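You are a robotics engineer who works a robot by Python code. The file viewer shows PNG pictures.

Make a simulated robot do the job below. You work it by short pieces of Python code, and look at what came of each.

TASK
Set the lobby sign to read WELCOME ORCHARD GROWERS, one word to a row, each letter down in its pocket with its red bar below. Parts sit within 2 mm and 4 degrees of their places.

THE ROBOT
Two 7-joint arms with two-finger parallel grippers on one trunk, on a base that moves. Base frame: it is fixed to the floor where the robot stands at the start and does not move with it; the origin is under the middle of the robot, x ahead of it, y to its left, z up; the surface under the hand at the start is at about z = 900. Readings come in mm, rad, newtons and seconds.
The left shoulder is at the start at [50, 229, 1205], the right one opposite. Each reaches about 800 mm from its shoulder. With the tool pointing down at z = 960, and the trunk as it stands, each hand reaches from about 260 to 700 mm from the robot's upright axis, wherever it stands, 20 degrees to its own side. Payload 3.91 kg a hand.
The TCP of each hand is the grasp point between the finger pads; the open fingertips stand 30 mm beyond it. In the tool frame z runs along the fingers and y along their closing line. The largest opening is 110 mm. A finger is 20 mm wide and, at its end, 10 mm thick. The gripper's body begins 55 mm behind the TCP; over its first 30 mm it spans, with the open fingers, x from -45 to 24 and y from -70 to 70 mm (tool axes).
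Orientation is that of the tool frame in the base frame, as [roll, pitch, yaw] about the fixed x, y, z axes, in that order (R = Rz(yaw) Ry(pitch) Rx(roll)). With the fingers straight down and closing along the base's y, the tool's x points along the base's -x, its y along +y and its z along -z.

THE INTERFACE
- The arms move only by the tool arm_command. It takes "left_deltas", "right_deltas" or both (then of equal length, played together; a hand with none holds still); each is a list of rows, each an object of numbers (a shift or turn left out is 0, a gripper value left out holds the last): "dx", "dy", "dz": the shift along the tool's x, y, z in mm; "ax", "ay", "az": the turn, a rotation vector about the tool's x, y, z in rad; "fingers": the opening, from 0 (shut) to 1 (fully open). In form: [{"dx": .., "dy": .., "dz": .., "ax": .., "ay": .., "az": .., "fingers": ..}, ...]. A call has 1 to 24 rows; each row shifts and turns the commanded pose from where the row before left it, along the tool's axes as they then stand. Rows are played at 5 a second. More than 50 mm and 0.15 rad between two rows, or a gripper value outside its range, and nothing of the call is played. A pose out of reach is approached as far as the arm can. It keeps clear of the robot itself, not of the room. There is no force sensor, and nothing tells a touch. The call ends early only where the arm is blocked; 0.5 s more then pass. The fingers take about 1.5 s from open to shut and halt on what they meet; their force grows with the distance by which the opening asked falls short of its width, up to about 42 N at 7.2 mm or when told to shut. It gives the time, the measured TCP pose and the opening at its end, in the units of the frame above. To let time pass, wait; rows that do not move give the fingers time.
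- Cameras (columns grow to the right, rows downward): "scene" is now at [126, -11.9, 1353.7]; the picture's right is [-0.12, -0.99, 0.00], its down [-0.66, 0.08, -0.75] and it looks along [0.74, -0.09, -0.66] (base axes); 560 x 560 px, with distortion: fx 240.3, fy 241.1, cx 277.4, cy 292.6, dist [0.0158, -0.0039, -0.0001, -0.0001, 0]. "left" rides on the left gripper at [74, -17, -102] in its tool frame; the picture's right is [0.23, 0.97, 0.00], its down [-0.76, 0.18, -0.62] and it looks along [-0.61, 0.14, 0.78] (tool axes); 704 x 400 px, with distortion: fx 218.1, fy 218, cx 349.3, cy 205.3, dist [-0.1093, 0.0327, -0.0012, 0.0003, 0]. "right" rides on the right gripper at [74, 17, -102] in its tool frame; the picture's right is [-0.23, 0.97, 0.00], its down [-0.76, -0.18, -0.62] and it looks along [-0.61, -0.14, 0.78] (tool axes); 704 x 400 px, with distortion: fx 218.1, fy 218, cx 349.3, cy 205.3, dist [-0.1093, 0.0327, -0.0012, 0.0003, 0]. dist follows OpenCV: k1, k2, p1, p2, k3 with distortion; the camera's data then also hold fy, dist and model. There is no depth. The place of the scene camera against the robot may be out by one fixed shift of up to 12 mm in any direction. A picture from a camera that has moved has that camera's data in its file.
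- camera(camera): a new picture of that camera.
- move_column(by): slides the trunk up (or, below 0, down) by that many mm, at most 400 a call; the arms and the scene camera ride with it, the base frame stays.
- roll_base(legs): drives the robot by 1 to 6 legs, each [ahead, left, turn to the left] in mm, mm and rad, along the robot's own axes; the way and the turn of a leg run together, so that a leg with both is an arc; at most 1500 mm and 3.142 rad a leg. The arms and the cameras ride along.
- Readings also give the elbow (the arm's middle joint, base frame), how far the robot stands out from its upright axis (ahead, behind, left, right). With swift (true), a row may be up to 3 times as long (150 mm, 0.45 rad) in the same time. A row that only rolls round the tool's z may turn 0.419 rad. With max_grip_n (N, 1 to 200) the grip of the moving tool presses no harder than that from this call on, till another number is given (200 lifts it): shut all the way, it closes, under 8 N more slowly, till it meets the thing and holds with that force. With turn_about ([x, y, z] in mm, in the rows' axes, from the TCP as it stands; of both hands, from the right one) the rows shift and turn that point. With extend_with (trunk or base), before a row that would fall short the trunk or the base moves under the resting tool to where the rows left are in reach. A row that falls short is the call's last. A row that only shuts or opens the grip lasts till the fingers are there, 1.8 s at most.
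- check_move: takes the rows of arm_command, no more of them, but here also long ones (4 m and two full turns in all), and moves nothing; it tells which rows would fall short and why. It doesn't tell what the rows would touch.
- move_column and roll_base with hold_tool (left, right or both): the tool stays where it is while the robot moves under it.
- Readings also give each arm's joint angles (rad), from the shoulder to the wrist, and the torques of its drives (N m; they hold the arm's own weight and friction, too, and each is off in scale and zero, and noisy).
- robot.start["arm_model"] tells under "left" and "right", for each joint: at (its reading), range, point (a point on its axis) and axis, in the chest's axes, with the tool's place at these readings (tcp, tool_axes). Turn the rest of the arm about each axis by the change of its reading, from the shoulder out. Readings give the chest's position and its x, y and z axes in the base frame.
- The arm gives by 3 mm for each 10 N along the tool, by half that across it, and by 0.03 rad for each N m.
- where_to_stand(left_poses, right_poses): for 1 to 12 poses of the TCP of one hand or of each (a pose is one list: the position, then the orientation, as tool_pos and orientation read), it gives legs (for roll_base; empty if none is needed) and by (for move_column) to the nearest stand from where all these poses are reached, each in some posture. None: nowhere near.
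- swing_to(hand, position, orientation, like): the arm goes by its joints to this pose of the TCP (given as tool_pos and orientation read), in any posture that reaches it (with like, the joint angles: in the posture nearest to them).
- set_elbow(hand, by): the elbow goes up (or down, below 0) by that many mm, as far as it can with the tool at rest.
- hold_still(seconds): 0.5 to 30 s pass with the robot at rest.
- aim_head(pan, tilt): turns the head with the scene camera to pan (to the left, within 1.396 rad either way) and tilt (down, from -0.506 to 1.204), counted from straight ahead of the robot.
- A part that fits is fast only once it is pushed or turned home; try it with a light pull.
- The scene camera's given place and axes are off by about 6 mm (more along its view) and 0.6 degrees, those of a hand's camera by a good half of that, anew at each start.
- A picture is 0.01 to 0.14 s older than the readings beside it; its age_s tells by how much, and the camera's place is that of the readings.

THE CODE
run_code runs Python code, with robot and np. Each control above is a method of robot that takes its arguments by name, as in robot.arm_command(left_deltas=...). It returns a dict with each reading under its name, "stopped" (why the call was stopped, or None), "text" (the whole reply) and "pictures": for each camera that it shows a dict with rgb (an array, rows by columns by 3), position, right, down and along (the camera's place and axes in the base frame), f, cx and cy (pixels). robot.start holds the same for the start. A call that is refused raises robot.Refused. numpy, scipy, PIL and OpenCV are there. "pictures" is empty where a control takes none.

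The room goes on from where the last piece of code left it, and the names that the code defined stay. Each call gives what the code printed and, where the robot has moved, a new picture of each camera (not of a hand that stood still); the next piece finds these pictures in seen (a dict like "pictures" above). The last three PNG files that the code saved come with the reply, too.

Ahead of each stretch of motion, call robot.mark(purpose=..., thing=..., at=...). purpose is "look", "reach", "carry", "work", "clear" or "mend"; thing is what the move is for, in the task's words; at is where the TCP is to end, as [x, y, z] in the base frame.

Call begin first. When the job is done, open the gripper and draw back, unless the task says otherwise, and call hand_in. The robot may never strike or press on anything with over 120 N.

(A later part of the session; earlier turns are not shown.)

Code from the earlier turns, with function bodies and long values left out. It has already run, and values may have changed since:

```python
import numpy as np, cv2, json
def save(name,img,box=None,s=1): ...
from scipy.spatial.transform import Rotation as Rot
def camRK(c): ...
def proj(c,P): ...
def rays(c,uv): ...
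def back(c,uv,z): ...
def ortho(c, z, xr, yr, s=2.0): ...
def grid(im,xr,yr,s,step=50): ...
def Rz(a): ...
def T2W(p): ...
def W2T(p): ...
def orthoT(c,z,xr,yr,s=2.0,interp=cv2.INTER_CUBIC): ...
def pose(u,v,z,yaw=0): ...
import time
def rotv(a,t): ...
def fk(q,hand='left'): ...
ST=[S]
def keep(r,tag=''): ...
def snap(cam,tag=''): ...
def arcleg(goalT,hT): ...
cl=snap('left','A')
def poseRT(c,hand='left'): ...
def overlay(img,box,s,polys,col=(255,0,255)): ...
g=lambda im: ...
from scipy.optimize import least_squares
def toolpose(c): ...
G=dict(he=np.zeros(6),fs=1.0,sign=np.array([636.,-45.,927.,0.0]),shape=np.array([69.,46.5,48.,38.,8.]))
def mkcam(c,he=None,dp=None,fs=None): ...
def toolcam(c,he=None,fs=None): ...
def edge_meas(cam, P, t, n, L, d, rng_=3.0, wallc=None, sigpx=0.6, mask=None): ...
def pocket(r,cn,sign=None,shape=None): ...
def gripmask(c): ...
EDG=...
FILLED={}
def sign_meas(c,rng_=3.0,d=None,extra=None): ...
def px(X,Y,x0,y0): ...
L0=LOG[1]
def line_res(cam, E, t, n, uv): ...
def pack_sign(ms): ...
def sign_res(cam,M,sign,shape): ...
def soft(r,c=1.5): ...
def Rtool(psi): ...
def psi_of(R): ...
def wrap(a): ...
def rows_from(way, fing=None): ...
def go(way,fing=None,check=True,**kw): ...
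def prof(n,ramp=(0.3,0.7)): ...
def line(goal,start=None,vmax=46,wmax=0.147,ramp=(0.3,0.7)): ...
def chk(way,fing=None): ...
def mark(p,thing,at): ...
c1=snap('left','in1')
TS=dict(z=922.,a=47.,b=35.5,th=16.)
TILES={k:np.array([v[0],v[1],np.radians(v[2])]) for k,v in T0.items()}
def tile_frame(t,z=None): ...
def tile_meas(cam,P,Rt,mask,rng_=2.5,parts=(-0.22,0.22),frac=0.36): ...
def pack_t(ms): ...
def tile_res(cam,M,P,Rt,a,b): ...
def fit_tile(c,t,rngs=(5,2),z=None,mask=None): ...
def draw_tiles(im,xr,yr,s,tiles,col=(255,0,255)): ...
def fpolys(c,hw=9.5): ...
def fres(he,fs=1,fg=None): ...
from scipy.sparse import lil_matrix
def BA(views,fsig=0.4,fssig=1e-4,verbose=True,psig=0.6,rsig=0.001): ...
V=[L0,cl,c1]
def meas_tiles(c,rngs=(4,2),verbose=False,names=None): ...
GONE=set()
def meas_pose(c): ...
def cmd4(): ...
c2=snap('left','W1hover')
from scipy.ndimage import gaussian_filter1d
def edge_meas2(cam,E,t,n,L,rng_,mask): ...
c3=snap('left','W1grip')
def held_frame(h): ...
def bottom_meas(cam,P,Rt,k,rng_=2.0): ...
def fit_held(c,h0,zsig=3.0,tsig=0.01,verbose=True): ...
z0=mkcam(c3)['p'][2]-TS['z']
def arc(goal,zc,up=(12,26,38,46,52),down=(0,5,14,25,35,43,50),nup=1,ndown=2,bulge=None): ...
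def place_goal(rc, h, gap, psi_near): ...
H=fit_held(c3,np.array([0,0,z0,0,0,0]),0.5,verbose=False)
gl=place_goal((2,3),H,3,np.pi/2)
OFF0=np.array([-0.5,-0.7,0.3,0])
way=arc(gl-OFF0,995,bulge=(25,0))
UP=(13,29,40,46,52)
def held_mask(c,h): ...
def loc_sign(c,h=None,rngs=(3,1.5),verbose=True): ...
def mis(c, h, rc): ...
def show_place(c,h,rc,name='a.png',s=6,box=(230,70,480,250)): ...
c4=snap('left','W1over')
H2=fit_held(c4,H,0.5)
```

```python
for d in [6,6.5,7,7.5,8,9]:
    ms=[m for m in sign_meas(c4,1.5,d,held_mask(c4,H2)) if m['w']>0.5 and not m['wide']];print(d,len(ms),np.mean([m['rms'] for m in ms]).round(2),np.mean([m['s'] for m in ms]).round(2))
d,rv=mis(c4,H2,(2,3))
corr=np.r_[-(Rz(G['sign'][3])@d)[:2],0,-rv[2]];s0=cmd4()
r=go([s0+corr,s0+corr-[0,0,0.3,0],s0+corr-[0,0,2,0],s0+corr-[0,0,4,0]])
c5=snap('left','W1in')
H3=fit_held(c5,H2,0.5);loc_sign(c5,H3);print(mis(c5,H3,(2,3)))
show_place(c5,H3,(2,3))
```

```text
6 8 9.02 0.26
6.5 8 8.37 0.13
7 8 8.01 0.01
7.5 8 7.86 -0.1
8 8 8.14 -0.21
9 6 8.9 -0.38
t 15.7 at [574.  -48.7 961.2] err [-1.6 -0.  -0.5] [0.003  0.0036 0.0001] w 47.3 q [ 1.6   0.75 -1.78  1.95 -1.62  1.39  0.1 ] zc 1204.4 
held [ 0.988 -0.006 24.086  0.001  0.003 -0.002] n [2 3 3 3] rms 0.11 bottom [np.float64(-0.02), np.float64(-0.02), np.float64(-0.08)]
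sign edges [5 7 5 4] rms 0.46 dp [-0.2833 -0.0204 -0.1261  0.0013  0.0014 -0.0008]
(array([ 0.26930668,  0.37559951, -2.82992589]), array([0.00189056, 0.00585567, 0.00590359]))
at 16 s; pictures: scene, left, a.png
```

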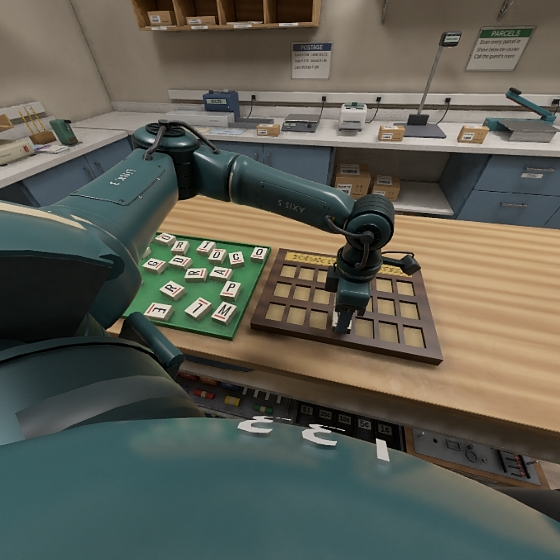

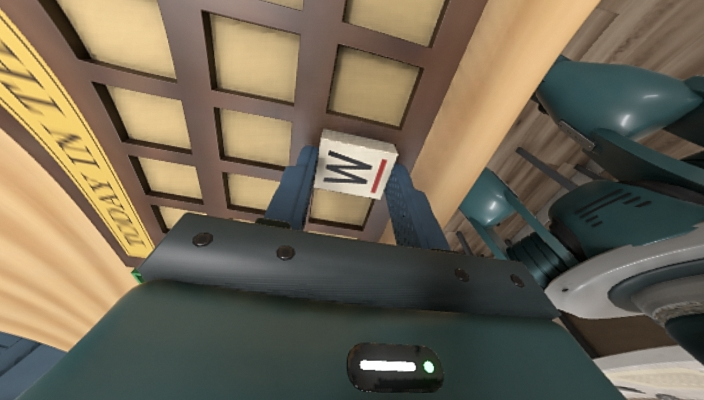

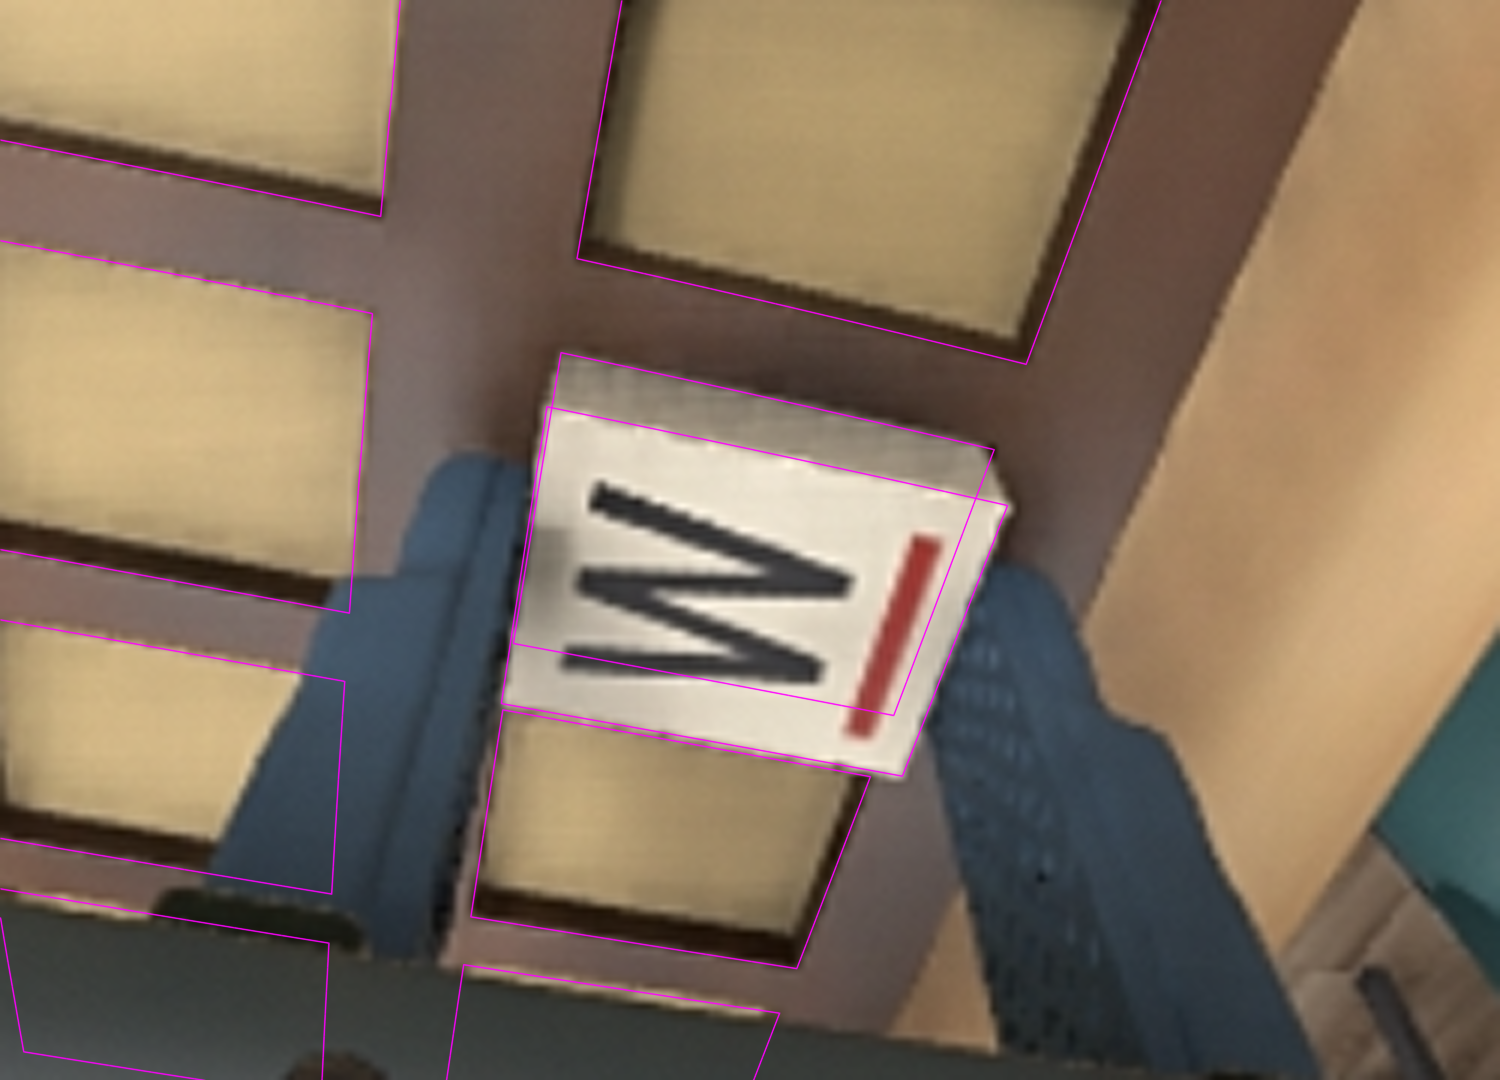

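```python
G['shape'][4]=7.3
s0=cmd4()
r=go([s0-[0,0,3,0],s0-[0,0,4.8,0]])
c6=snap('left','W1down');H4=fit_held(c6,H3,0.5);loc_sign(c6,H4);print(mis(c6,H4,(2,3)))
s0=cmd4();mark('clear','letter W',s0+[0,0,22,0])
r=go([s0,s0+[0,0,8,0],s0+[0,0,22,0]],[56,None,None])
FILLED[(2,3)]='W1'
c7=snap('left','W1set');loc_sign(c7)
def seated(c,rc,verbose=True):
    cam=mkcam(c);P,Rs=pocket(*rc);x=np.array([0,0,8.5,0.]);mask=gripmask(c)
    fr=lambda x:(P+Rs@x[:3],Rs@Rz(x[3]))
    for rg in(2.5,1.5):
        ms=tile_meas(cam,*fr(x),mask,rg,parts=(-0.3,0,0.3),frac=0.24);M=pack_t(ms)
        x=least_squares(lambda x:np.r_[soft(tile_res(cam,M,*fr(x),TS['a'],TS['b'])/0.15),x[:2]/1.0],x,x_scale=[1,1,1,.05]).x
    if verbose:print('seated',rc,x.round(3),np.bincount(M['k']),tile_res(cam,M,*fr(x),TS['a'],TS['b']).std().round(2))
    return x
seated(c7,(2,3));show_place(c7,None,(2,3))
```

```text
t 16.2 at [574.5 -49.3 957.1] err [-1.1 -0.6  0.2] [0.005  0.0016 0.0001] w 47.3 q [ 1.59  0.75 -1.78  1.95 -1.63  1.39  0.1 ] zc 1204.5 
held [ 0.952 -0.009 23.934  0.003 -0.002  0.002] n [2 3 3 3] rms 0.09 bottom [np.float64(-1.76), np.float64(-1.64), np.float64(-1.64)]
sign edges [5 7 5 3] rms 0.15 dp [-0.3776  0.1535 -0.2036  0.0004  0.0005 -0.001 ]
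(array([ 0.34080048,  0.06655721, -6.17244914]), array([0.00681582, 0.00127564, 0.00648831]))
t 17.4 at [575.  -48.2 980.6] err [-0.6  0.5  1.7] [ 0.001  -0.0006 -0.0069] w 56.3 q [ 1.62  0.76 -1.75  1.96 -1.59  1.43  0.1 ] zc 1204.5 
sign edges [5 7 7 6] rms 0.43 dp [-0.2546  0.3195 -1.326   0.0022  0.0009  0.0019]
seated (2, 3) [ 0.398 -0.139 10.051  0.006] [3 3 3 3] 0.14
at 17 s; pictures: scene, left, a.png
```

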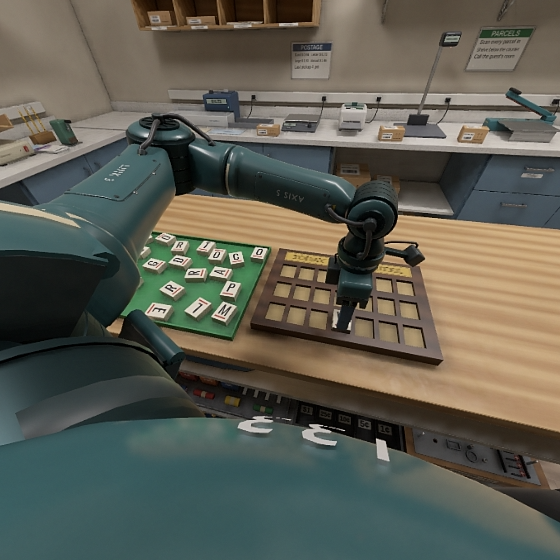

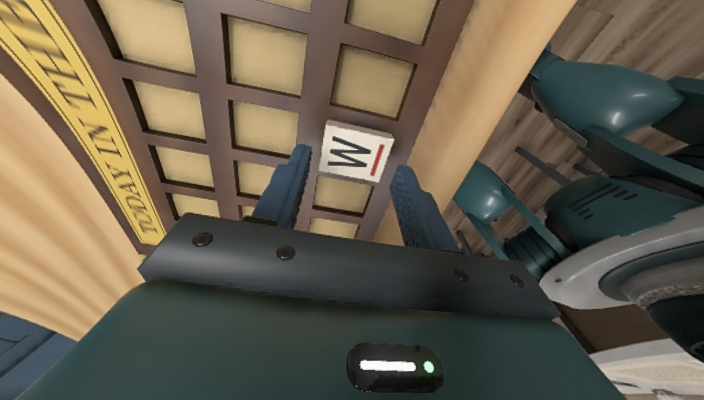

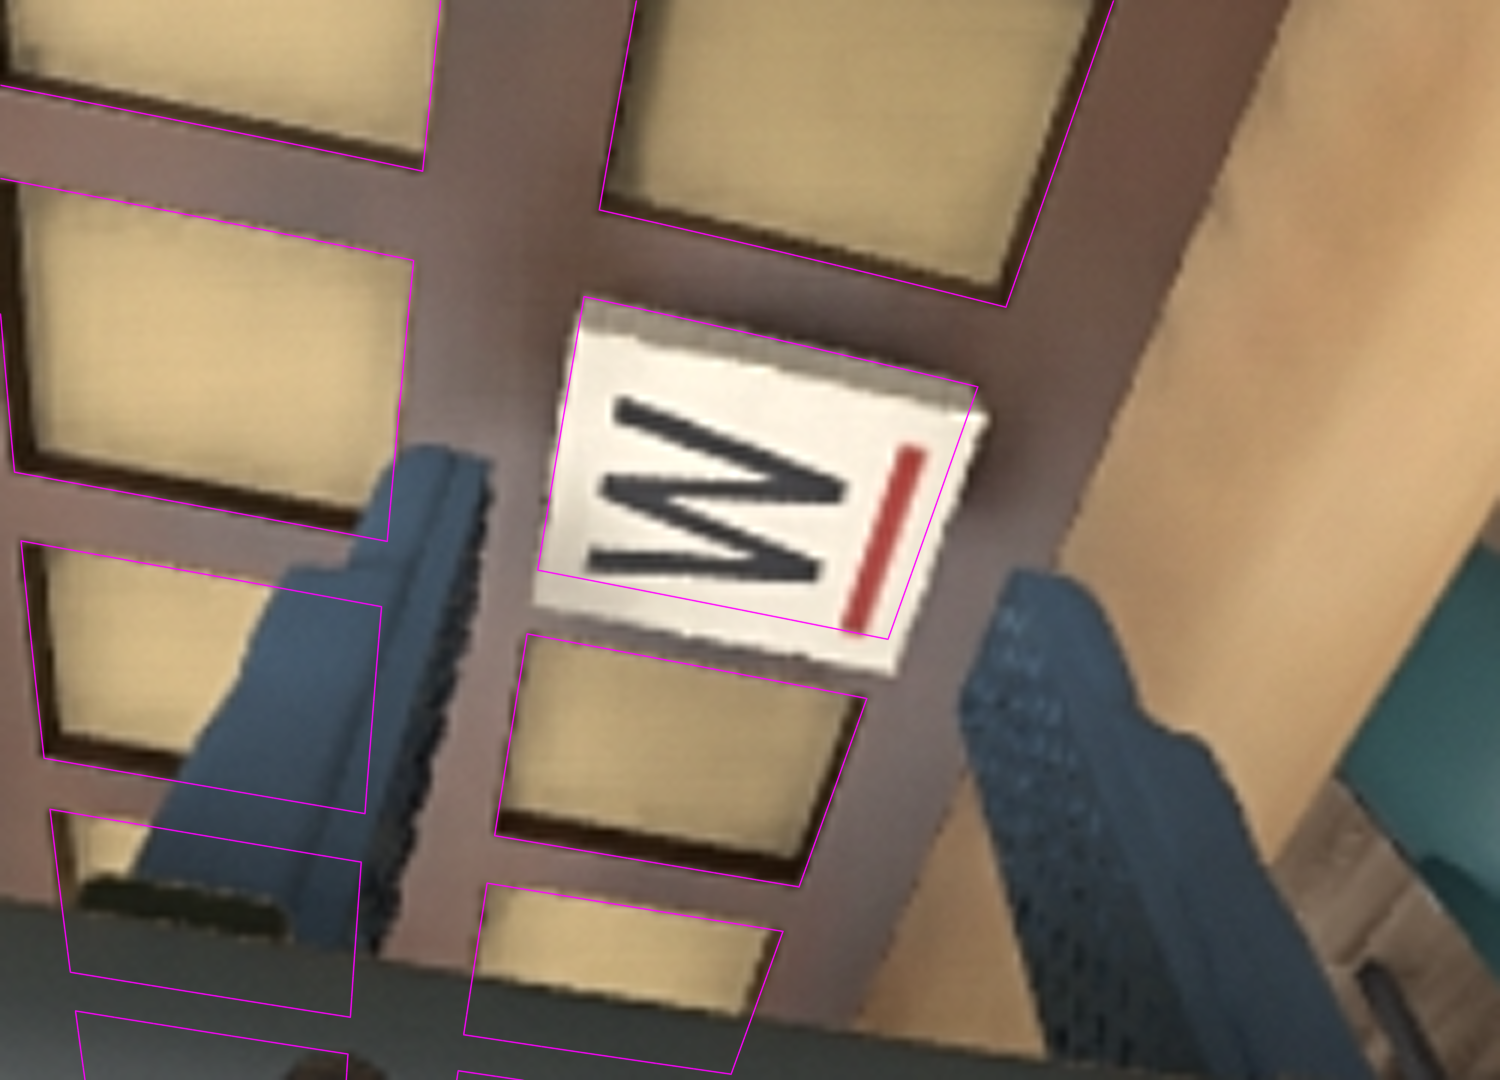

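```python
def wall_depth(c,rc,k):
    cam=mkcam(c);P,Rs=pocket(*rc);o,t,i,j=EDG[k];E=P+Rs@o*G['shape'][i]/2;t_=Rs@t
    zz=np.arange(4,-12,-0.1);uv=proj(cam,E+zz[:,None,None]*np.array([0,0,1.])+np.linspace(-8,8,17)[None,:,None]*t_).astype(np.float32)
    I=cv2.remap(c['rgb'].astype(np.float32),uv[...,0],uv[...,1],cv2.INTER_CUBIC).mean((1,2));gg=gaussian_filter1d(I,3,order=1)
    print(c['tag'],rc,k,'top',zz[gg[:70].argmin()].round(1),'floor',zz[60+gg[60:].argmax()].round(1),I[::8].round())
for c in(c4,c6,c7):
    for rc,k in[((0,3),0),((0,4),0),((1,3),0),((0,2),0),((2,2),2),((0,2),2)]:wall_depth(c,rc,k)
ms=sign_meas(c7,1.5);print([(m['r'],m['cn'],m['k'],round(m['s'],2)) for m in ms])
```

```text
W1over (0, 3) 0 top 0.1 floor -6.8 [ 97.  97.  96.  98. 106.  60.  29.  31.  30.  29.  27.  24.  17.  42. 116. 143. 144. 151. 159. 164.]
W1over (0, 4) 0 top 0.1 floor -6.9 [ 67.  67.  66.  66.  70.  40.  25.  25.  24.  22.  21.  19.  15.  17.  79. 107. 117. 129. 137. 140.]
W1over (1, 3) 0 top 0.6 floor -6.7 [105. 108. 113. 105.  81.  55.  35.  30.  32.  33.  30.  25.  29.  52.  83. 105. 119. 124. 125. 126.]
W1over (0, 2) 0 top 0.2 floor -6.8 [ 90.  89.  89.  96.  94.  51.  28.  29.  30.  29.  27.  22.  22.  54. 110. 139. 143. 148. 154. 158.]
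W1over (2, 2) 2 top 0.1 floor -6.9 [ 87.  89.  92.  94.  85.  61.  38.  27.  24.  24.  22.  18.  26.  51.  87. 118. 134. 134. 132. 132.]
W1over (0, 2) 2 top -0.1 floor -6.9 [ 96.  97.  99. 102.  99.  77.  50.  38.  37.  38.  36.  31.  33.  61. 110. 148. 159. 160. 158. 158.]
W1down (0, 3) 0 top 0.1 floor -6.8 [ 90.  90.  89.  90.  98.  58.  26.  28.  28.  26.  25.  23.  16.  34. 108. 134. 135. 141. 148. 153.]
W1down (0, 4) 0 top 0.1 floor -7.0 [ 45.  44.  45.  50.  53.  30.  17.  18.  18.  17.  15.  13.  12.  13.  60.  77.  84.  99. 111. 115.]
W1down (1, 3) 0 top 0.4 floor -7.2 [ 97.  99. 101. 103.  85.  46.  28.  28.  30.  30.  28.  25.  28.  42.  73. 105. 116. 116. 120. 124.]
W1down (0, 2) 0 top 0.1 floor -6.7 [ 84.  83.  83.  86.  85.  52.  27.  26.  27.  26.  25.  21.  16.  46. 113. 137. 137. 139. 143. 147.]
W1down (2, 2) 2 top -0.3 floor -7.0 [ 78.  79.  81.  82.  78.  61.  37.  25.  23.  23.  21.  18.  21.  41.  77. 106. 119. 120. 119. 119.]
W1down (0, 2) 2 top -0.2 floor -6.9 [ 88.  89.  90.  93.  90.  71.  48.  36.  35.  37.  35.  29.  30.  59. 102. 135. 148. 148. 146. 147.]
W1set (0, 3) 0 top 0.2 floor -6.7 [101. 101. 101. 106. 102.  59.  32.  31.  32.  31.  29.  25.  19.  50. 116. 145. 150. 153. 159. 164.]
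W1set (0, 4) 0 top 0.2 floor -7.0 [ 84.  83.  82.  83.  85.  48.  28.  30.  28.  26.  25.  23.  17.  27.  89. 124. 130. 143. 156. 163.]
W1set (1, 3) 0 top 0.5 floor -6.7 [115. 118. 115. 101.  79.  53.  35.  30.  32.  32.  29.  29.  39.  58.  81. 100. 114. 119. 120. 120.]
W1set (0, 2) 0 top 0.3 floor -6.7 [ 93.  93.  94. 100.  88.  56.  33.  29.  30.  30.  28.  22.  22.  60. 121. 146. 150. 152. 156. 159.]
W1set (2, 2) 2 top -0.1 floor -7.0 [ 94.  97.  99.  98.  87.  67.  45.  32.  28.  27.  25.  25.  34.  58.  94. 125. 140. 142. 141. 139.]
W1set (0, 2) 2 top -0.2 floor -6.9 [101. 102. 104. 107. 101.  80.  57.  41.  36.  37.  35.  30.  34.  62. 105. 139. 156. 161. 161. 160.]
[(0, 1, 3, np.float64(-0.28)), (0, 2, 0, np.float64(-0.09)), (0, 2, 1, np.float64(0.09)), (0, 2, 2, np.float64(0.38)), (0, 2, 3, np.float64(-0.19)), (0, 3, 0, np.float64(-0.08)), (0, 3, 1, np.float64(-0.0)), (0, 3, 2, np.float64(0.0)), (0, 3, 3, np.float64(0.07)), (0, 4, 0, np.float64(-0.16)), (0, 4, 1, np.float64(-0.06)), (0, 4, 2, np.float64(0.0)), (1, 2, 0, np.float64(-0.19)), (1, 3, 3, np.float64(0.07)), (1, 4, 1, np.float64(0.0)), (1, 4, 2, np.float64(0.0)), (2, 1, 3, np.float64(-0.28)), (2, 2, 0, np.float64(0.47)), (2, 2, 1, np.float64(0.0)), (2, 2, 2, np.float64(0.09)), (2, 4, 1, np.float64(-0.0)), (2, 4, 2, np.float64(0.07)), (2, 4, 3, np.float64(1.05)), (2, 5, 1, np.float64(-0.12)), (2, 5, 2, np.float64(0.0))]
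at 17 s; pictures: none, as the robot has not moved
```

```python
G['shape'][4]=6.9
def prof_line(c,z,a,b,half,n=200):
    cam=mkcam(c);a=np.array(a,float);b=np.array(b,float);d=(b-a)/np.linalg.norm(b-a);t=np.array([-d[1],d[0]])
    P=np.linspace(a,b,n)[:,None,:]+np.linspace(-half,half,21)[None,:,None]*t
    uv=proj(cam,T2W(np.concatenate([P,np.full(P.shape[:2]+(1,),z)],-1))).astype(np.float32)
    return cv2.remap(c['rgb'].astype(np.float32),uv[...,0],uv[...,1],cv2.INTER_CUBIC).mean(1)
for z in(912,915,918):
  out=[]
  for c,v in((cl,250),(c1,290),(c1,400),(c2,430),(c3,440)):
    I=prof_line(c,z,(780,v),(840,v),8,301);y=I[:,0]-I[:,1];gq=gaussian_filter1d(y,4,order=1);out.append((780+gq.argmax()*0.2))
  print('far rim outer',z,np.round(out,1))
for z in(912,915,918):
  out=[]
  for c,v in((L0,420),(c1,420),(c2,400),(c3,400)):
    I=prof_line(c,z,(485,v),(515,v),6,151);gq=gaussian_filter1d(I[:,1],4,order=1);out.append((485+gq.argmin()*0.2,485+gq.argmax()*0.2))
  print('near rim',z,np.round(out,1).tolist())
xr=(470,830);yr=(130,680)
save('a.png',draw_tiles(grid(orthoT(mkcam(cl),915,xr,yr,2.6),xr,yr,2.6),xr,yr,2.6,TILES))
print({k:(t[:2].round(1).tolist(),round(np.degrees(t[2]),1)) for k,t in TILES.items()})
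```

```text
far rim outer 912 [819.  819.4 820.6 823.6 824.6]
far rim outer 915 [816.6 816.6 817.8 819.  819.2]
far rim outer 918 [814.2 814.  815.  814.2 813.8]
near rim 912 [[490.8, 498.6], [499.6, 502.6], [498.8, 503.2], [498.4, 503.6]]
near rim 915 [[489.0, 497.0], [500.6, 503.6], [500.2, 504.6], [500.2, 505.0]]
near rim 918 [[487.2, 495.2], [501.6, 504.6], [501.6, 505.8], [501.8, 506.6]]
{'W1': ([567.0, 412.5], np.float64(-10.0)), 'R1': ([589.1, 349.5], np.float64(71.1)), 'E1': ([521.7, 344.5], np.float64(-89.3)), 'C1': ([592.2, 470.2], np.float64(90.6)), 'R2': ([652.9, 319.5], np.float64(103.6)), 'D': ([691.4, 384.8], np.float64(84.3)), 'R3': ([753.3, 419.7], np.float64(10.8)), 'T': ([767.6, 344.2], np.float64(-3.1)), 'O1': ([738.6, 296.5], np.float64(184.0)), 'A': ([669.6, 257.6], np.float64(88.8)), 'C2': ([735.1, 239.2], np.float64(28.1)), 'O2': ([768.8, 183.8], np.float64(-0.9)), 'P': ([618.5, 211.5], np.float64(-0.0)), 'N': ([547.0, 478.0], np.float64(88.0)), 'U': ([548.0, 546.0], np.float64(178.0)), 'G': ([663.0, 445.0], np.float64(80.0)), 'M': ([552.0, 198.0], np.float64(-10.0)), 'L': ([548.0, 263.0], np.float64(160.0)), 'O3': ([782.0, 484.0], np.float64(-103.0))}
at 17 s; pictures: a.png
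```

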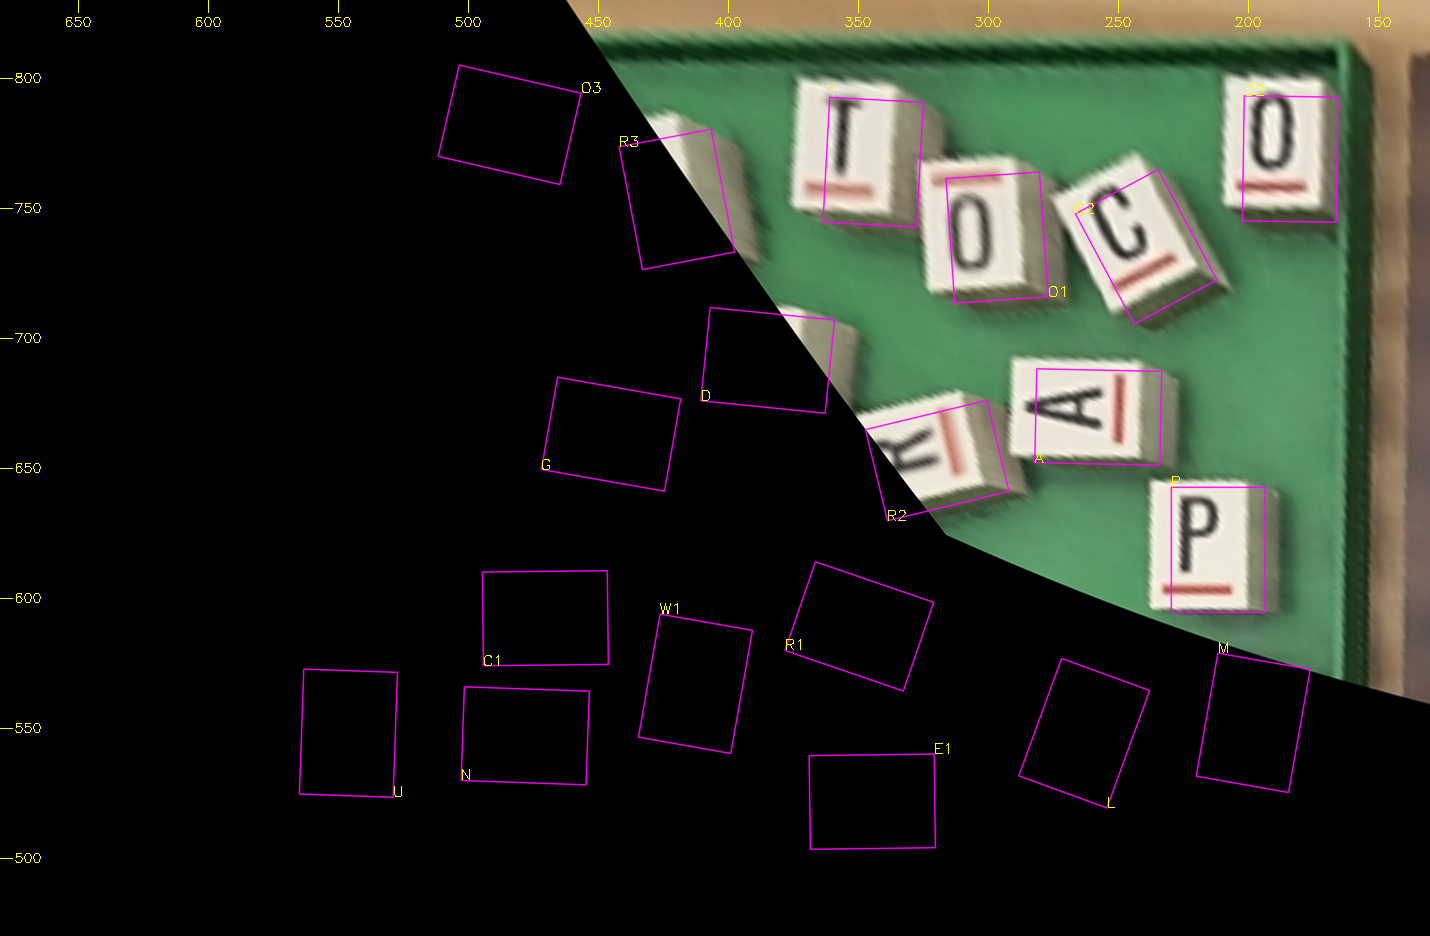

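```python
def cauchy(r,c=1.5): return np.sign(r)*c*np.sqrt(np.log1p((r/c)**2))
def box_mask(cam,P,Rt,a,b,z0,z1):
    uv=proj(cam,P+np.array([[x,y,z] for x in(-a,0,a) for y in(-b,0,b) for z in(z0,z1)])@Rt.T);m=np.zeros((400,704),np.uint8)
    uv=uv[uv[:,0]>-1e3]
    if len(uv)>2:cv2.fillConvexPoly(m,cv2.convexHull(uv.round().astype(np.int32)),1)
    return m>0
def sign_meas(c,rng_=3.0,d=None,extra=None):
    cam=mkcam(c);mask=gripmask(c);out=[]
    if extra is not None:mask=mask|extra
    filled=c.setdefault('filled',list(FILLED))
    for rc in filled: mask=mask|box_mask(cam,*pocket(*rc),25,19,0,10.5)
    for r in range(3):
        for cn in range(7):
            if (r,cn) in filled:continue
            P,Rs=pocket(r,cn)
            for k,(o,t,i,j) in enumerate(EDG):
              for pp in(-0.17,0.17):
                o_=Rs@o;t_=Rs@t;l0=pp*G['shape'][j];E=P+o_*G['shape'][i]/2+t_*l0
                m=edge_meas(cam,E,t_,-o_,G['shape'][j]*0.34,G['shape'][4] if d is None else d,rng_,(34,21,14),mask=mask)
                if m is None or m['pxmm']<0.45:continue
                C=m['C'];top=C[0];fl=C[2]
                if not(top[0]>top[1] and 35<top[0]<190 and top[0]>top[2]-8):continue
                if not m['wide'] and not(fl[0]>top[0]+20 and fl[0]>fl[2]+25 and fl[0]>fl[1]):continue
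                if m['wide'] and not fl[0]<top[0]-20:continue
                if m['rms']>12:continue
                m.update(r=r,cn=cn,k=k,uv=proj(cam,E-o_*m['s']+t_*m['l']));m['l']+=l0;out.append(m)
    return out
def pack_sign(ms):
    if not ms:return None
    M={k:np.array([m[k] for m in ms]) for k in('r','cn','k','uv','l','w','pxmm')}
    wp=M['w']*M['pxmm'];M['sg']=np.where((wp>0.02)&(wp<2.2),0.5,0.2);return M
SEAT={};HP=[10.0]
def seat_frame(rc,x,sign=None,shape=None,hp=None):
    P,Rs=pocket(*rc,sign,shape);return P+Rs@[x[0],x[1],HP[0] if hp is None else hp],Rs@Rz(x[2])
def placed_meas(c,rg,extra=None):
    cam=mkcam(c);mask=gripmask(c);out={}
    if extra is not None:mask=mask|extra
    for rc in c.setdefault('filled',list(FILLED)):
        ms=[m for m in tile_meas(cam,*seat_frame(rc,SEAT.get(rc,np.zeros(3))),mask,rg) if m['pxmm']>0.45 and m['g']>18]
        if ms:out[rc]=pack_t(ms)
    return out
def loc_sign(c,h=None,rngs=(3,1.3),verbose=True,skip=()):
    ex=None if h is None else held_mask(c,h)
    for rg in rngs:
        M=c['SM']=pack_sign(sign_meas(c,rg,extra=ex));PM=c['PM']=placed_meas(c,min(rg,2.5),ex)
        def res(dp):
            cam=mkcam(c,dp=dp);R=[np.zeros(0)]
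            if M is not None:R.append(sign_res(cam,M,G['sign'],G['shape'])/M['sg'])
            for rc,m in PM.items():
                if rc in SEAT and rc not in skip:R.append(tile_res(cam,m,*seat_frame(rc,SEAT[rc]),TS['a'],TS['b'])/0.3)
            return np.concatenate(R)
        lo=soft if rg>2 else cauchy
        s=least_squares(lambda dp:np.r_[lo(res(dp)),dp[:3]/0.8,dp[3:]/0.0013],c.get('dp',np.zeros(6)),x_scale=[1,1,1,.005,.005,.005]);c['dp']=s.x
    r=res(c['dp'])
    if verbose:print(' loc: pocket edges',0 if M is None else np.bincount(M['k'],minlength=4),'tile edges',sum(len(m['k']) for m in PM.values()),'mad',np.median(abs(r)).round(2),'dp',c['dp'].round(4))
def BA(views,fsig=0.4,fssig=1e-4,verbose=True,psig=0.6,rsig=0.001):
    names=sorted({k for c in views for k in c.get('TM',{})});pl=sorted({k for c in views for k in c.get('PM',{})});n0=22;npl=n0+3*len(names);n1=npl+3*len(pl)
    x0=np.r_[G['he'],G['fs'],G['sign'],G['shape'][:4],G['fg'],TS['z'],TS['a'],TS['b'],HP[0],np.array([TILES[k] for k in names]).ravel(),np.array([SEAT.get(k,np.zeros(3)) for k in pl]).ravel(),np.concatenate([c.get('dp',np.zeros(6)) for c in views])]
    def f(x,sp=False):
        he=x[:6];fs=x[6];sign=x[7:11];shape=x[11:15];fg=x[15:18]
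        R=[np.r_[he[:3]/4,he[3:]/0.006,(fs-1)/fssig,(fg-[9.5,1,30])/[1,2,0.4],(x[21]-9.5)/2,fres(he,fs,fg)/fsig]];dep=[list(range(n0))]
        for j in range(len(pl)):R.append(x[npl+3*j:npl+3*j+3]/[0.4,0.4,0.012]);dep.append(list(range(npl+3*j,npl+3*j+3)))
        for i,c in enumerate(views):
            dp=x[n1+6*i:n1+6+6*i];di=list(range(n1+6*i,n1+6+6*i));R.append(np.r_[dp[:3]/psig,dp[3:]/rsig]);dep.append(di);cam=mkcam(c,he,dp,fs)
            if c.get('SM') is not None:R.append(cauchy(sign_res(cam,c['SM'],sign,shape)/c['SM']['sg']));dep.append(list(range(15))+di)
            for k,M in c.get('TM',{}).items():
                j=n0+3*names.index(k);R.append(cauchy(tile_res(cam,M,*tile_frame(x[j:j+3],x[18]),x[19],x[20])/0.22));dep.append(list(range(7))+[18,19,20,j,j+1,j+2]+di)
            for k,M in c.get('PM',{}).items():
                j=npl+3*pl.index(k);R.append(cauchy(tile_res(cam,M,*seat_frame(k,x[j:j+3],sign,shape,x[21]),x[19],x[20])/0.22));dep.append(list(range(15))+[19,20,21,j,j+1,j+2]+di)
        if sp:
            A=lil_matrix((sum(len(r) for r in R),len(x)));o=0
            for r,d in zip(R,dep):A[o:o+len(r),d]=1;o+=len(r)
            return A
        return np.concatenate(R)
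    from scipy.optimize._numdiff import approx_derivative,group_columns
    A=f(x0,True).tocsc();grp=group_columns(A)
    s=least_squares(f,x0,jac=lambda x:approx_derivative(f,x,method='2-point',abs_step=1e-6,sparsity=(A,grp)).toarray(),x_scale='jac',max_nfev=12,ftol=1e-4);x=s.x
    G['he']=x[:6];G['fs']=x[6];G['sign']=x[7:11];G['shape']=np.r_[x[11:15],G['shape'][4]];G['fg']=x[15:18];TS.update(z=x[18],a=x[19],b=x[20]);HP[0]=x[21]
    for j,k in enumerate(names):TILES[k]=x[n0+3*j:n0+3*j+3]
    for j,k in enumerate(pl):SEAT[k]=x[npl+3*j:npl+3*j+3]
    for i,c in enumerate(views):c['dp']=x[n1+6*i:n1+6+6*i]
    if verbose:
        sd=np.sqrt(np.diag(np.linalg.inv(s.jac.T@s.jac)))
        print('he',x[:7].round(4),'\n sd',sd[:7].round(4),'\nsign',x[7:15].round(4),'\n sd',sd[7:15].round(3),'\nfg,tile,hp',x[15:22].round(2),sd[15:22].round(2),'mad',np.median(abs(s.fun)).round(2))
t0=time.time()
for c in (L0,cl,c4,c5,c6):c['filled']=[]
for c,h in((L0,None),(cl,None),(c4,H2),(c5,H3),(c6,H4),(c7,None)):loc_sign(c,h,(2,1.3))
V+=[c5,c6,c7];print(time.time()-t0);BA(V);print(time.time()-t0,SEAT)
for c,h in((c4,H2),(c5,H3),(c6,H4)):print(mis(c,fit_held(c,h,0.5,verbose=False),(2,3)))
for c in(c4,c6,c7):
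    M=c['SM'];rr=sign_res(mkcam(c),M,G['sign'],G['shape']);print([(k,rr[(M['k']==k)&(M['sg']<.3)].mean().round(2),rr[(M['k']==k)&(M['sg']<.3)].std().round(2)) for k in range(4)])
```

```text
loc: pocket edges [ 9  7 15 19] tile edges 0 mad 0.43 dp [ 0.4369  0.7008  0.3666 -0.0003  0.0003  0.0002]
 loc: pocket edges [38 38 41 37] tile edges 0 mad 0.3 dp [ 0.0733 -0.2206 -0.2968  0.0005  0.0004  0.0006]
 loc: pocket edges [ 8 12 13  7] tile edges 0 mad 0.42 dp [-0.1374  0.0489 -0.7542  0.0006  0.0015  0.0004]
 loc: pocket edges [ 8 12 10  7] tile edges 0 mad 0.44 dp [-0.2277  0.0657 -0.0532  0.0013  0.0019 -0.0014]
 loc: pocket edges [10 13 10  7] tile edges 0 mad 0.5 dp [-0.3512  0.1512 -0.0237  0.001   0.0013 -0.0012]
 loc: pocket edges [ 7 12 15 10] tile edges 8 mad 0.47 dp [-0.2452  0.4108 -1.2267  0.002   0.0013  0.002 ]
6.214992523193359
he [-4.7702 -2.3883  1.0435 -0.0091  0.0003  0.0068  1.    ] 
 sd [0.3168 0.1716 0.6946 0.0006 0.0007 0.001  0.0001] 
sign [643.0894 -50.9065 923.6423  -0.0097  68.8062  47.0244  48.9394  36.9115] 
 sd [0.288 0.349 0.748 0.001 0.091 0.056 0.075 0.057] 
fg,tile,hp [  9.51   1.5   29.99 923.68  48.09  36.07  10.1 ] [0.12 0.22 0.4  0.75 0.09 0.07 0.46] mad 0.35
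9.10200810432434 {(2, 3): array([ 0.25344077, -0.02213854,  0.00509861])}
(array([-1.35845452, -0.12525411,  1.10078005]), array([ 0.00687404,  0.00273209, -0.00401474]))
(array([ 0.17373547,  0.41681874, -2.72855635]), array([-0.00043054,  0.00746893,  0.005636  ]))
(array([ 0.30183222,  0.04623232, -5.89313922]), array([ 0.00741371, -0.00121719,  0.00532118]))
[(0, np.float64(0.01), np.float64(0.07)), (1, np.float64(-0.02), np.float64(0.08)), (2, np.float64(-0.01), np.float64(0.11)), (3, np.float64(0.3), np.float64(0.69))]
[(0, np.float64(-0.01), np.float64(0.14)), (1, np.float64(-0.0), np.float64(0.1)), (2, np.float64(-0.02), np.float64(0.12)), (3, np.float64(0.28), np.float64(0.65))]
[(0, np.float64(-0.03), np.float64(0.08)), (1, np.float64(0.01), np.float64(0.09)), (2, np.float64(-0.02), np.float64(0.1)), (3, np.float64(0.18), np.float64(0.58))]
at 17 s; pictures: none, as the robot has not moved
```

```python
CUR={};STAT=[]
def okway(way):
    t=chk(way)
    if 'every row is in reach' not in t: print(t);raise RuntimeError('reach')
def pick_goal(name,psi,xoff=0,yoff=0,depth=7):
    t=TILES[name];base=t[2]+np.pi/2;k=np.round((np.radians(psi)-base)/np.pi);ps=base+k*np.pi
    R=Rz(ps)@np.diag([-1.,1,-1]);p=np.r_[t[:2],TS['z']]+R@[xoff,yoff,-(30-depth)]
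    return np.r_[p,ps],(np.pi if k%2 else 0.)
def finger_room(name,gl,w):
    from scipy.spatial import distance
    R=Rz(gl[3])[:2,:2];out=[]
    for sg in(-1,1):
        F=np.array([[x,sg*y] for x in np.linspace(-10,10,11) for y in(w/2,w/2+5,w/2+11)])@R.T+gl[:2]
        best=(99,'')
        for k,t in TILES.items():
            if k in GONE or k==name:continue
            L=(F-t[:2])@Rz(t[2])[:2,:2];q=abs(L)-[24,18];d=(np.linalg.norm(np.maximum(q,0),axis=1)+np.minimum(q.max(1),0)).min()
            best=min(best,(round(float(d),1),k))
        out.append(best)
    return out
def tray_update(c,verbose=True):
    meas_tiles(c,(3.5,1.8))
    known=[k for k in c['TM'] if k in SEEN]
    if len(known)>=2:
        f=lambda dp:np.r_[np.concatenate([cauchy(tile_res(mkcam(c,dp=dp),c['TM'][k],*tile_frame(TILES[k]),TS['a'],TS['b'])/0.5) for k in known]),dp[:3]/0.7,dp[3:]/0.001]
        c['dp']=least_squares(f,np.zeros(6),x_scale=[1,1,1,.005,.005,.005]).x
    msg=[]
    for k in c['TM']:
        o=fit_tile(c,TILES[k],(2.5,1.5))
        if o is None:continue
        d=o[0]-TILES[k];msg.append(f'{k}({d[0]:.1f},{d[1]:.1f},{np.degrees(d[2]):.1f})')
        if k not in SEEN or len(o[2])>=7:TILES[k]=o[0] if k not in SEEN or abs(d[:2]).max()>1.5 else TILES[k]+d/2
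        SEEN.add(k)
    if verbose:print(' tray:',' '.join(msg))
SEEN={k for c in V for k in c.get('TM',{})}
OFFP=np.array([-0.8,-0.6,0.1,0])
def pick(name,psi,xoff=0,yoff=0,depth=7,w=56,bulge=None,zc=992):
    gl,turn=pick_goal(name,psi,xoff,yoff,depth);room=finger_room(name,gl,w);print('pick',name,gl.round(2),room)
    assert min(room)[0]>1.5
    way=arc(gl-OFFP,zc,up=(8,14,20,26,32),down=(0,4,12,23,33,41,47),nup=0,ndown=3,bulge=bulge);okway(way)
    mark('reach','letter '+name[0],gl)
    fing=[None]*len(way)
    if abs(w-ST[0]['left_width'])>1.5:fing[1]=w
    go(way,fing) if len(way)>22 else None
    r=go(([] if len(way)>22 else way)+[way[-1],way[-1]],([] if len(way)>22 else fing)+[None,0],max_grip_n=18)
    return gripped(name,turn,xoff)
def gripped(name,turn,xoff=0):
    c=snap('left',name+'grip');GONE.add(name);CUR.clear();CUR.update(name=name,cg=c)
    assert 45<ST[0]['left_width']<49.5
    tray_update(c);z0=mkcam(c)['p'][2]-TS['z']
    CUR['h']=fit_held(c,np.array([-xoff,0,z0,turn,0,0]),0.6);CUR['h0']=CUR['h'].copy();CUR['h0'][4:]=0
OFFC=np.array([-1.2,-0.5,-0.5,0])
def carry(rc,psi=90,bulge=None,gap=2.5,zc=996):
    gl=place_goal(rc,CUR['h0'],gap,np.radians(psi));way=arc(gl-OFFC,zc,up=UP,bulge=bulge);okway(way)
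    assert rc not in FILLED and WORDS[rc[0]][rc[1]]==CUR['name'][0]
    mark('carry','letter '+CUR['name'][0],gl-[0,0,gap+6,0]);CUR['rc']=rc
    go(way);return look_over('over')
def look_over(tag):
    c=snap('left',CUR['name']+tag);h=CUR['h']=fit_held(c,CUR['h0'],0.4,0.005);loc_sign(c,h)
    d,rv=mis(c,h,CUR['rc']);CUR.update(d=d,rv=rv,c=c);print(' MIS',tag,d.round(2),rv.round(4));STAT.append((CUR['name'],tag,d,rv,cmd4()))
    show_place(c,h,CUR['rc']);return d,rv
WORDS=['WELCOME','ORCHARD','GROWERS']
pick('R1',161)
carry((2,5),bulge=(20,0))
```

```text
pick R1 [589.18 349.62 946.68   2.81] [(40.7, 'R2'), (27.5, 'E1')]
t 21.7 at [587.8 349.  945.9] err [-2.2 -1.2 -0.7] [-0.0005  0.0034 -0.0065] w 47.4 q [ 1.68  1.97 -1.87  2.03 -1.7   1.41  0.22] zc 1204.7 
 tray: C1(0.2,0.1,-0.3) R2(0.2,0.1,0.4) P(-0.2,-0.1,-0.1) G(0.5,0.4,2.5) M(-1.9,2.1,-0.9) L(1.5,-1.0,0.2)
held [ 0.379  0.094 22.039  0.004 -0.002 -0.002] n [3 1 2 3] rms 0.16 bottom [np.float64(-0.14), np.float64(-0.08), np.float64(-0.02)]
t 25.9 at [ 574.1 -144.2  965.5] err [-0.6 -0.8  0.8] [0.001  0.0016 0.0011] w 47.4 q [ 1.59  0.44 -1.76  1.67 -1.57  1.4   0.12] zc 1204.0 
held [ 0.251 -0.061 22.203  0.002 -0.001 -0.001] n [2 3 3 3] rms 0.18 bottom [np.float64(0.04), np.float64(0.1), np.float64(0.04)]
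 loc: pocket edges [ 8 10  8  8] tile edges 0 mad 0.21 dp [-0.5155  0.4302 -0.695   0.0004 -0.0001  0.0007]
 MIS over [ 1.09 -0.18  2.39] [ 0.0017  0.0031 -0.0014]
at 26 s; pictures: scene, left, a.png
```

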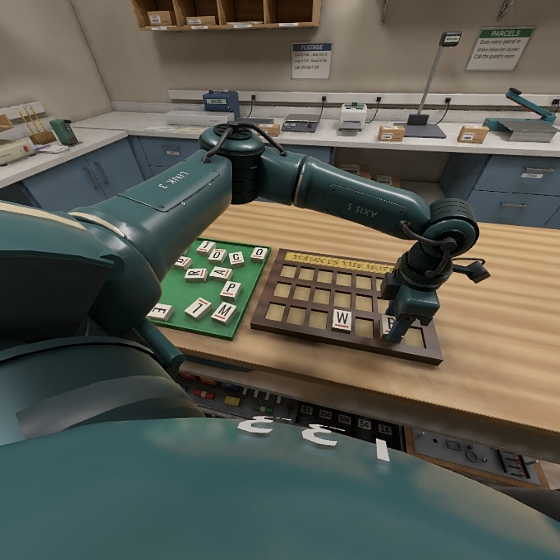

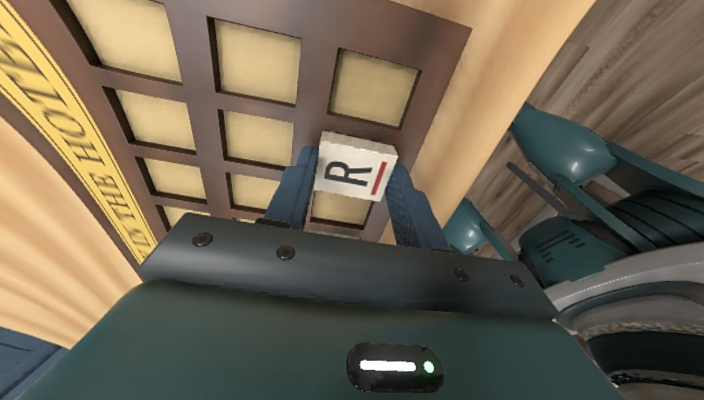

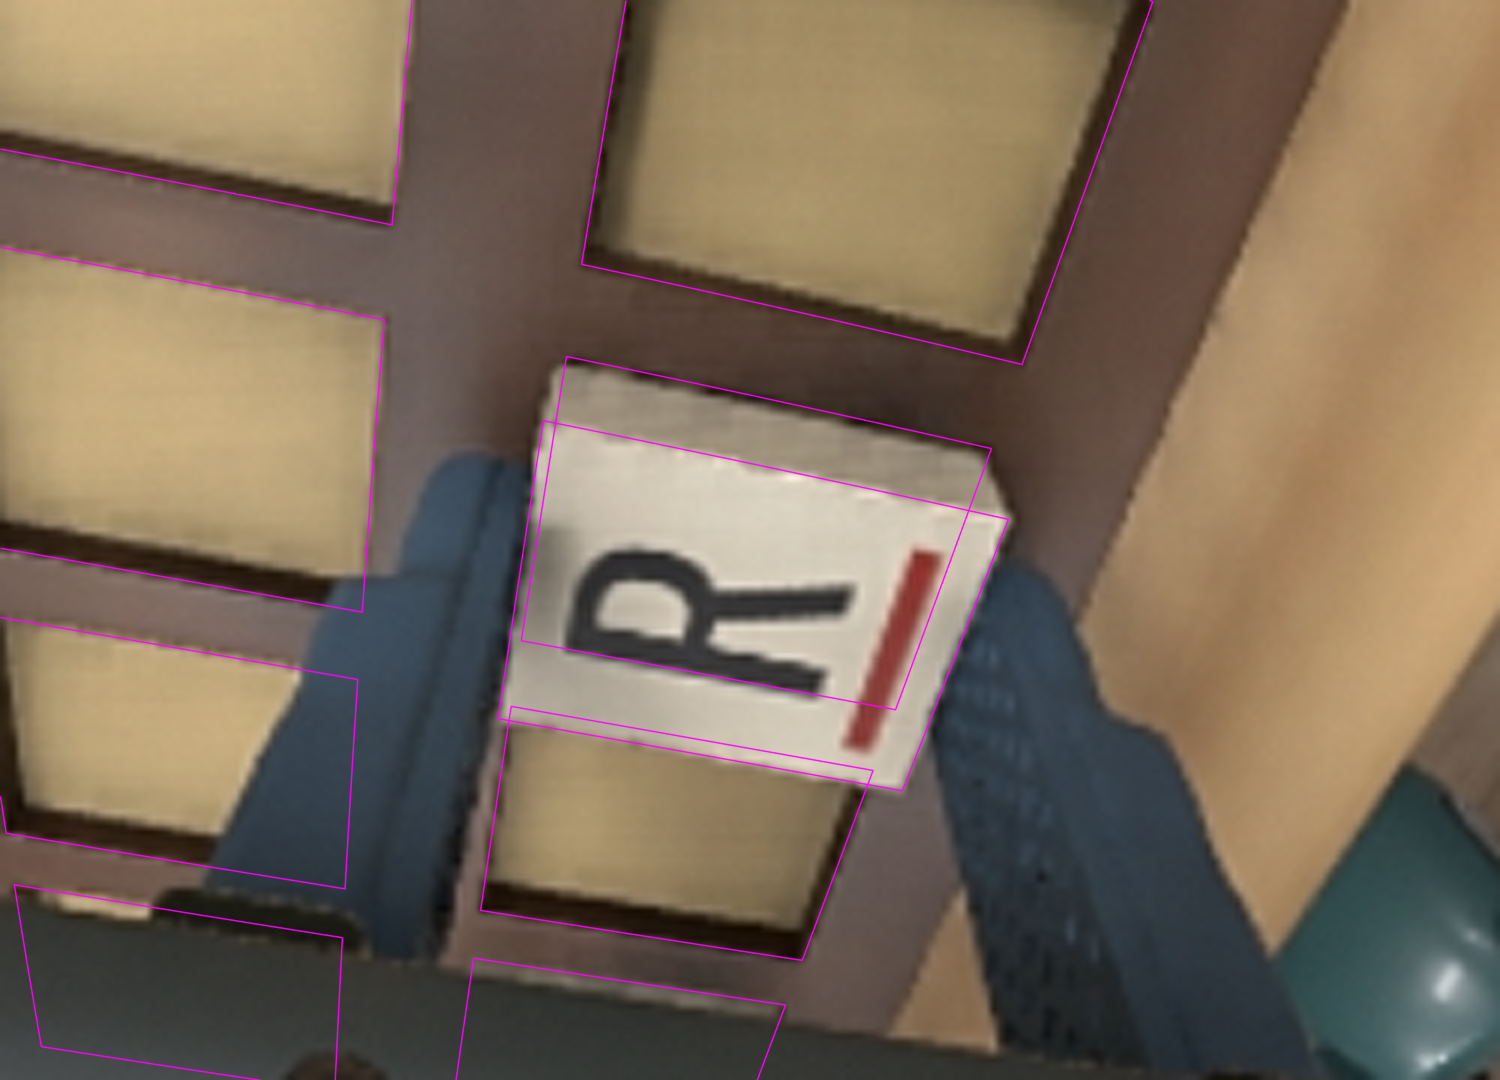

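```python
def corr_of(gy=0.7):
    d,rv=CUR['d'],CUR['rv'];return np.r_[-(Rz(G['sign'][3])@d)[:2],0,-gy*rv[2]]
def insert(stage=None):
    d=CUR['d'];s=cmd4()+corr_of();Z=np.array([0,0,1.,0])
    if stage is not None:
        go([s-Z*max(0,d[2]-1.8),s-Z*(d[2]-0.8),s-Z*(d[2]-stage)])
        d,rv=look_over('in')
        if d[2]>stage+1.2 or abs(CUR['h'][2]-CUR['h0'][2])>0.8:print('NOT IN');return False
        s=cmd4();go([s-Z*(d[2]+6.4)*0.6,s-Z*(d[2]+6.4)])
    else:
        go([s-Z*max(0,d[2]-1.8),s-Z*(d[2]-0.8),s-Z*(d[2]+2),s-Z*(d[2]+5),s-Z*(d[2]+6.4)])
    d,rv=look_over('down')
    if d[2]>-5.1 or abs(rv[:2]).max()>0.03:print('NOT DOWN');return False
    return True
def release(w=56,lift=24):
    s0=cmd4();mark('clear','letter '+CUR['name'][0],s0+[0,0,lift,0]);rc=CUR['rc']
    go([s0,s0+[0,0,lift*0.35,0],s0+[0,0,lift,0]],[w,None,None]);FILLED[rc]=CUR['name']
    c=snap('left',CUR['name']+'set');loc_sign(c);x=seated(c,rc)
    M=c['PM'][rc];cam=mkcam(c)
    SEAT[rc]=least_squares(lambda x:np.r_[cauchy(tile_res(cam,M,*seat_frame(rc,x),TS['a'],TS['b'])/0.22),x/[0.4,0.4,0.012]],np.zeros(3),x_scale=[1,1,.05]).x
    V.extend([CUR['cg'],CUR['c'],c]);show_place(c,None,rc)
    return x
if insert(-2.5):release()
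```

```text
t 27.0 at [ 572.3 -143.9  958.8] err [-1.3 -0.7 -1. ] [0.     0.0006 0.0021] w 47.4 q [ 1.58  0.44 -1.76  1.68 -1.58  1.39  0.12] zc 1204.0 
held [ 0.23  -0.052 22.251  0.002  0.001 -0.002] n [2 3 3 3] rms 0.17 bottom [np.float64(-0.44), np.float64(-0.44), np.float64(-0.5)]
 loc: pocket edges [ 9 10  8  8] tile edges 0 mad 0.38 dp [-0.337  -0.2232  0.1107  0.0008  0.0001 -0.0007]
 MIS in [-0.69  0.01 -2.62] [0.     0.0025 0.    ]
t 27.5 at [ 573.  -144.3  957.3] err [-0.6 -1.   1.3] [-0.     -0.0006  0.0021] w 47.4 q [ 1.58  0.44 -1.76  1.68 -1.58  1.38  0.13] zc 1204.0 
held [ 0.22  -0.049 22.189  0.002 -0.001 -0.001] n [2 3 3 3] rms 0.16 bottom [np.float64(-1.58), np.float64(-1.64), np.float64(-1.64)]
 loc: pocket edges [10  9  8  7] tile edges 0 mad 0.37 dp [ 0.2042  0.9531 -0.4759  0.0009  0.0013 -0.0004]
 MIS down [-0.69  0.06 -5.74] [ 0.0022  0.0013 -0.0006]
t 28.8 at [ 571.6 -143.   980.8] err [-2.   0.3  0.8] [ 0.002  -0.0006  0.0021] w 56.2 q [ 1.62  0.45 -1.74  1.69 -1.55  1.42  0.13] zc 1204.0 
 loc: pocket edges [ 9 10 13  9] tile edges 8 mad 0.37 dp [-0.2584 -0.3266 -0.2951  0.0008  0.0004  0.0015]
seated (2, 5) [-0.708  0.059  9.944  0.002] [3 3 3 3] 0.1
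at 29 s; pictures: scene, left, a.png
```

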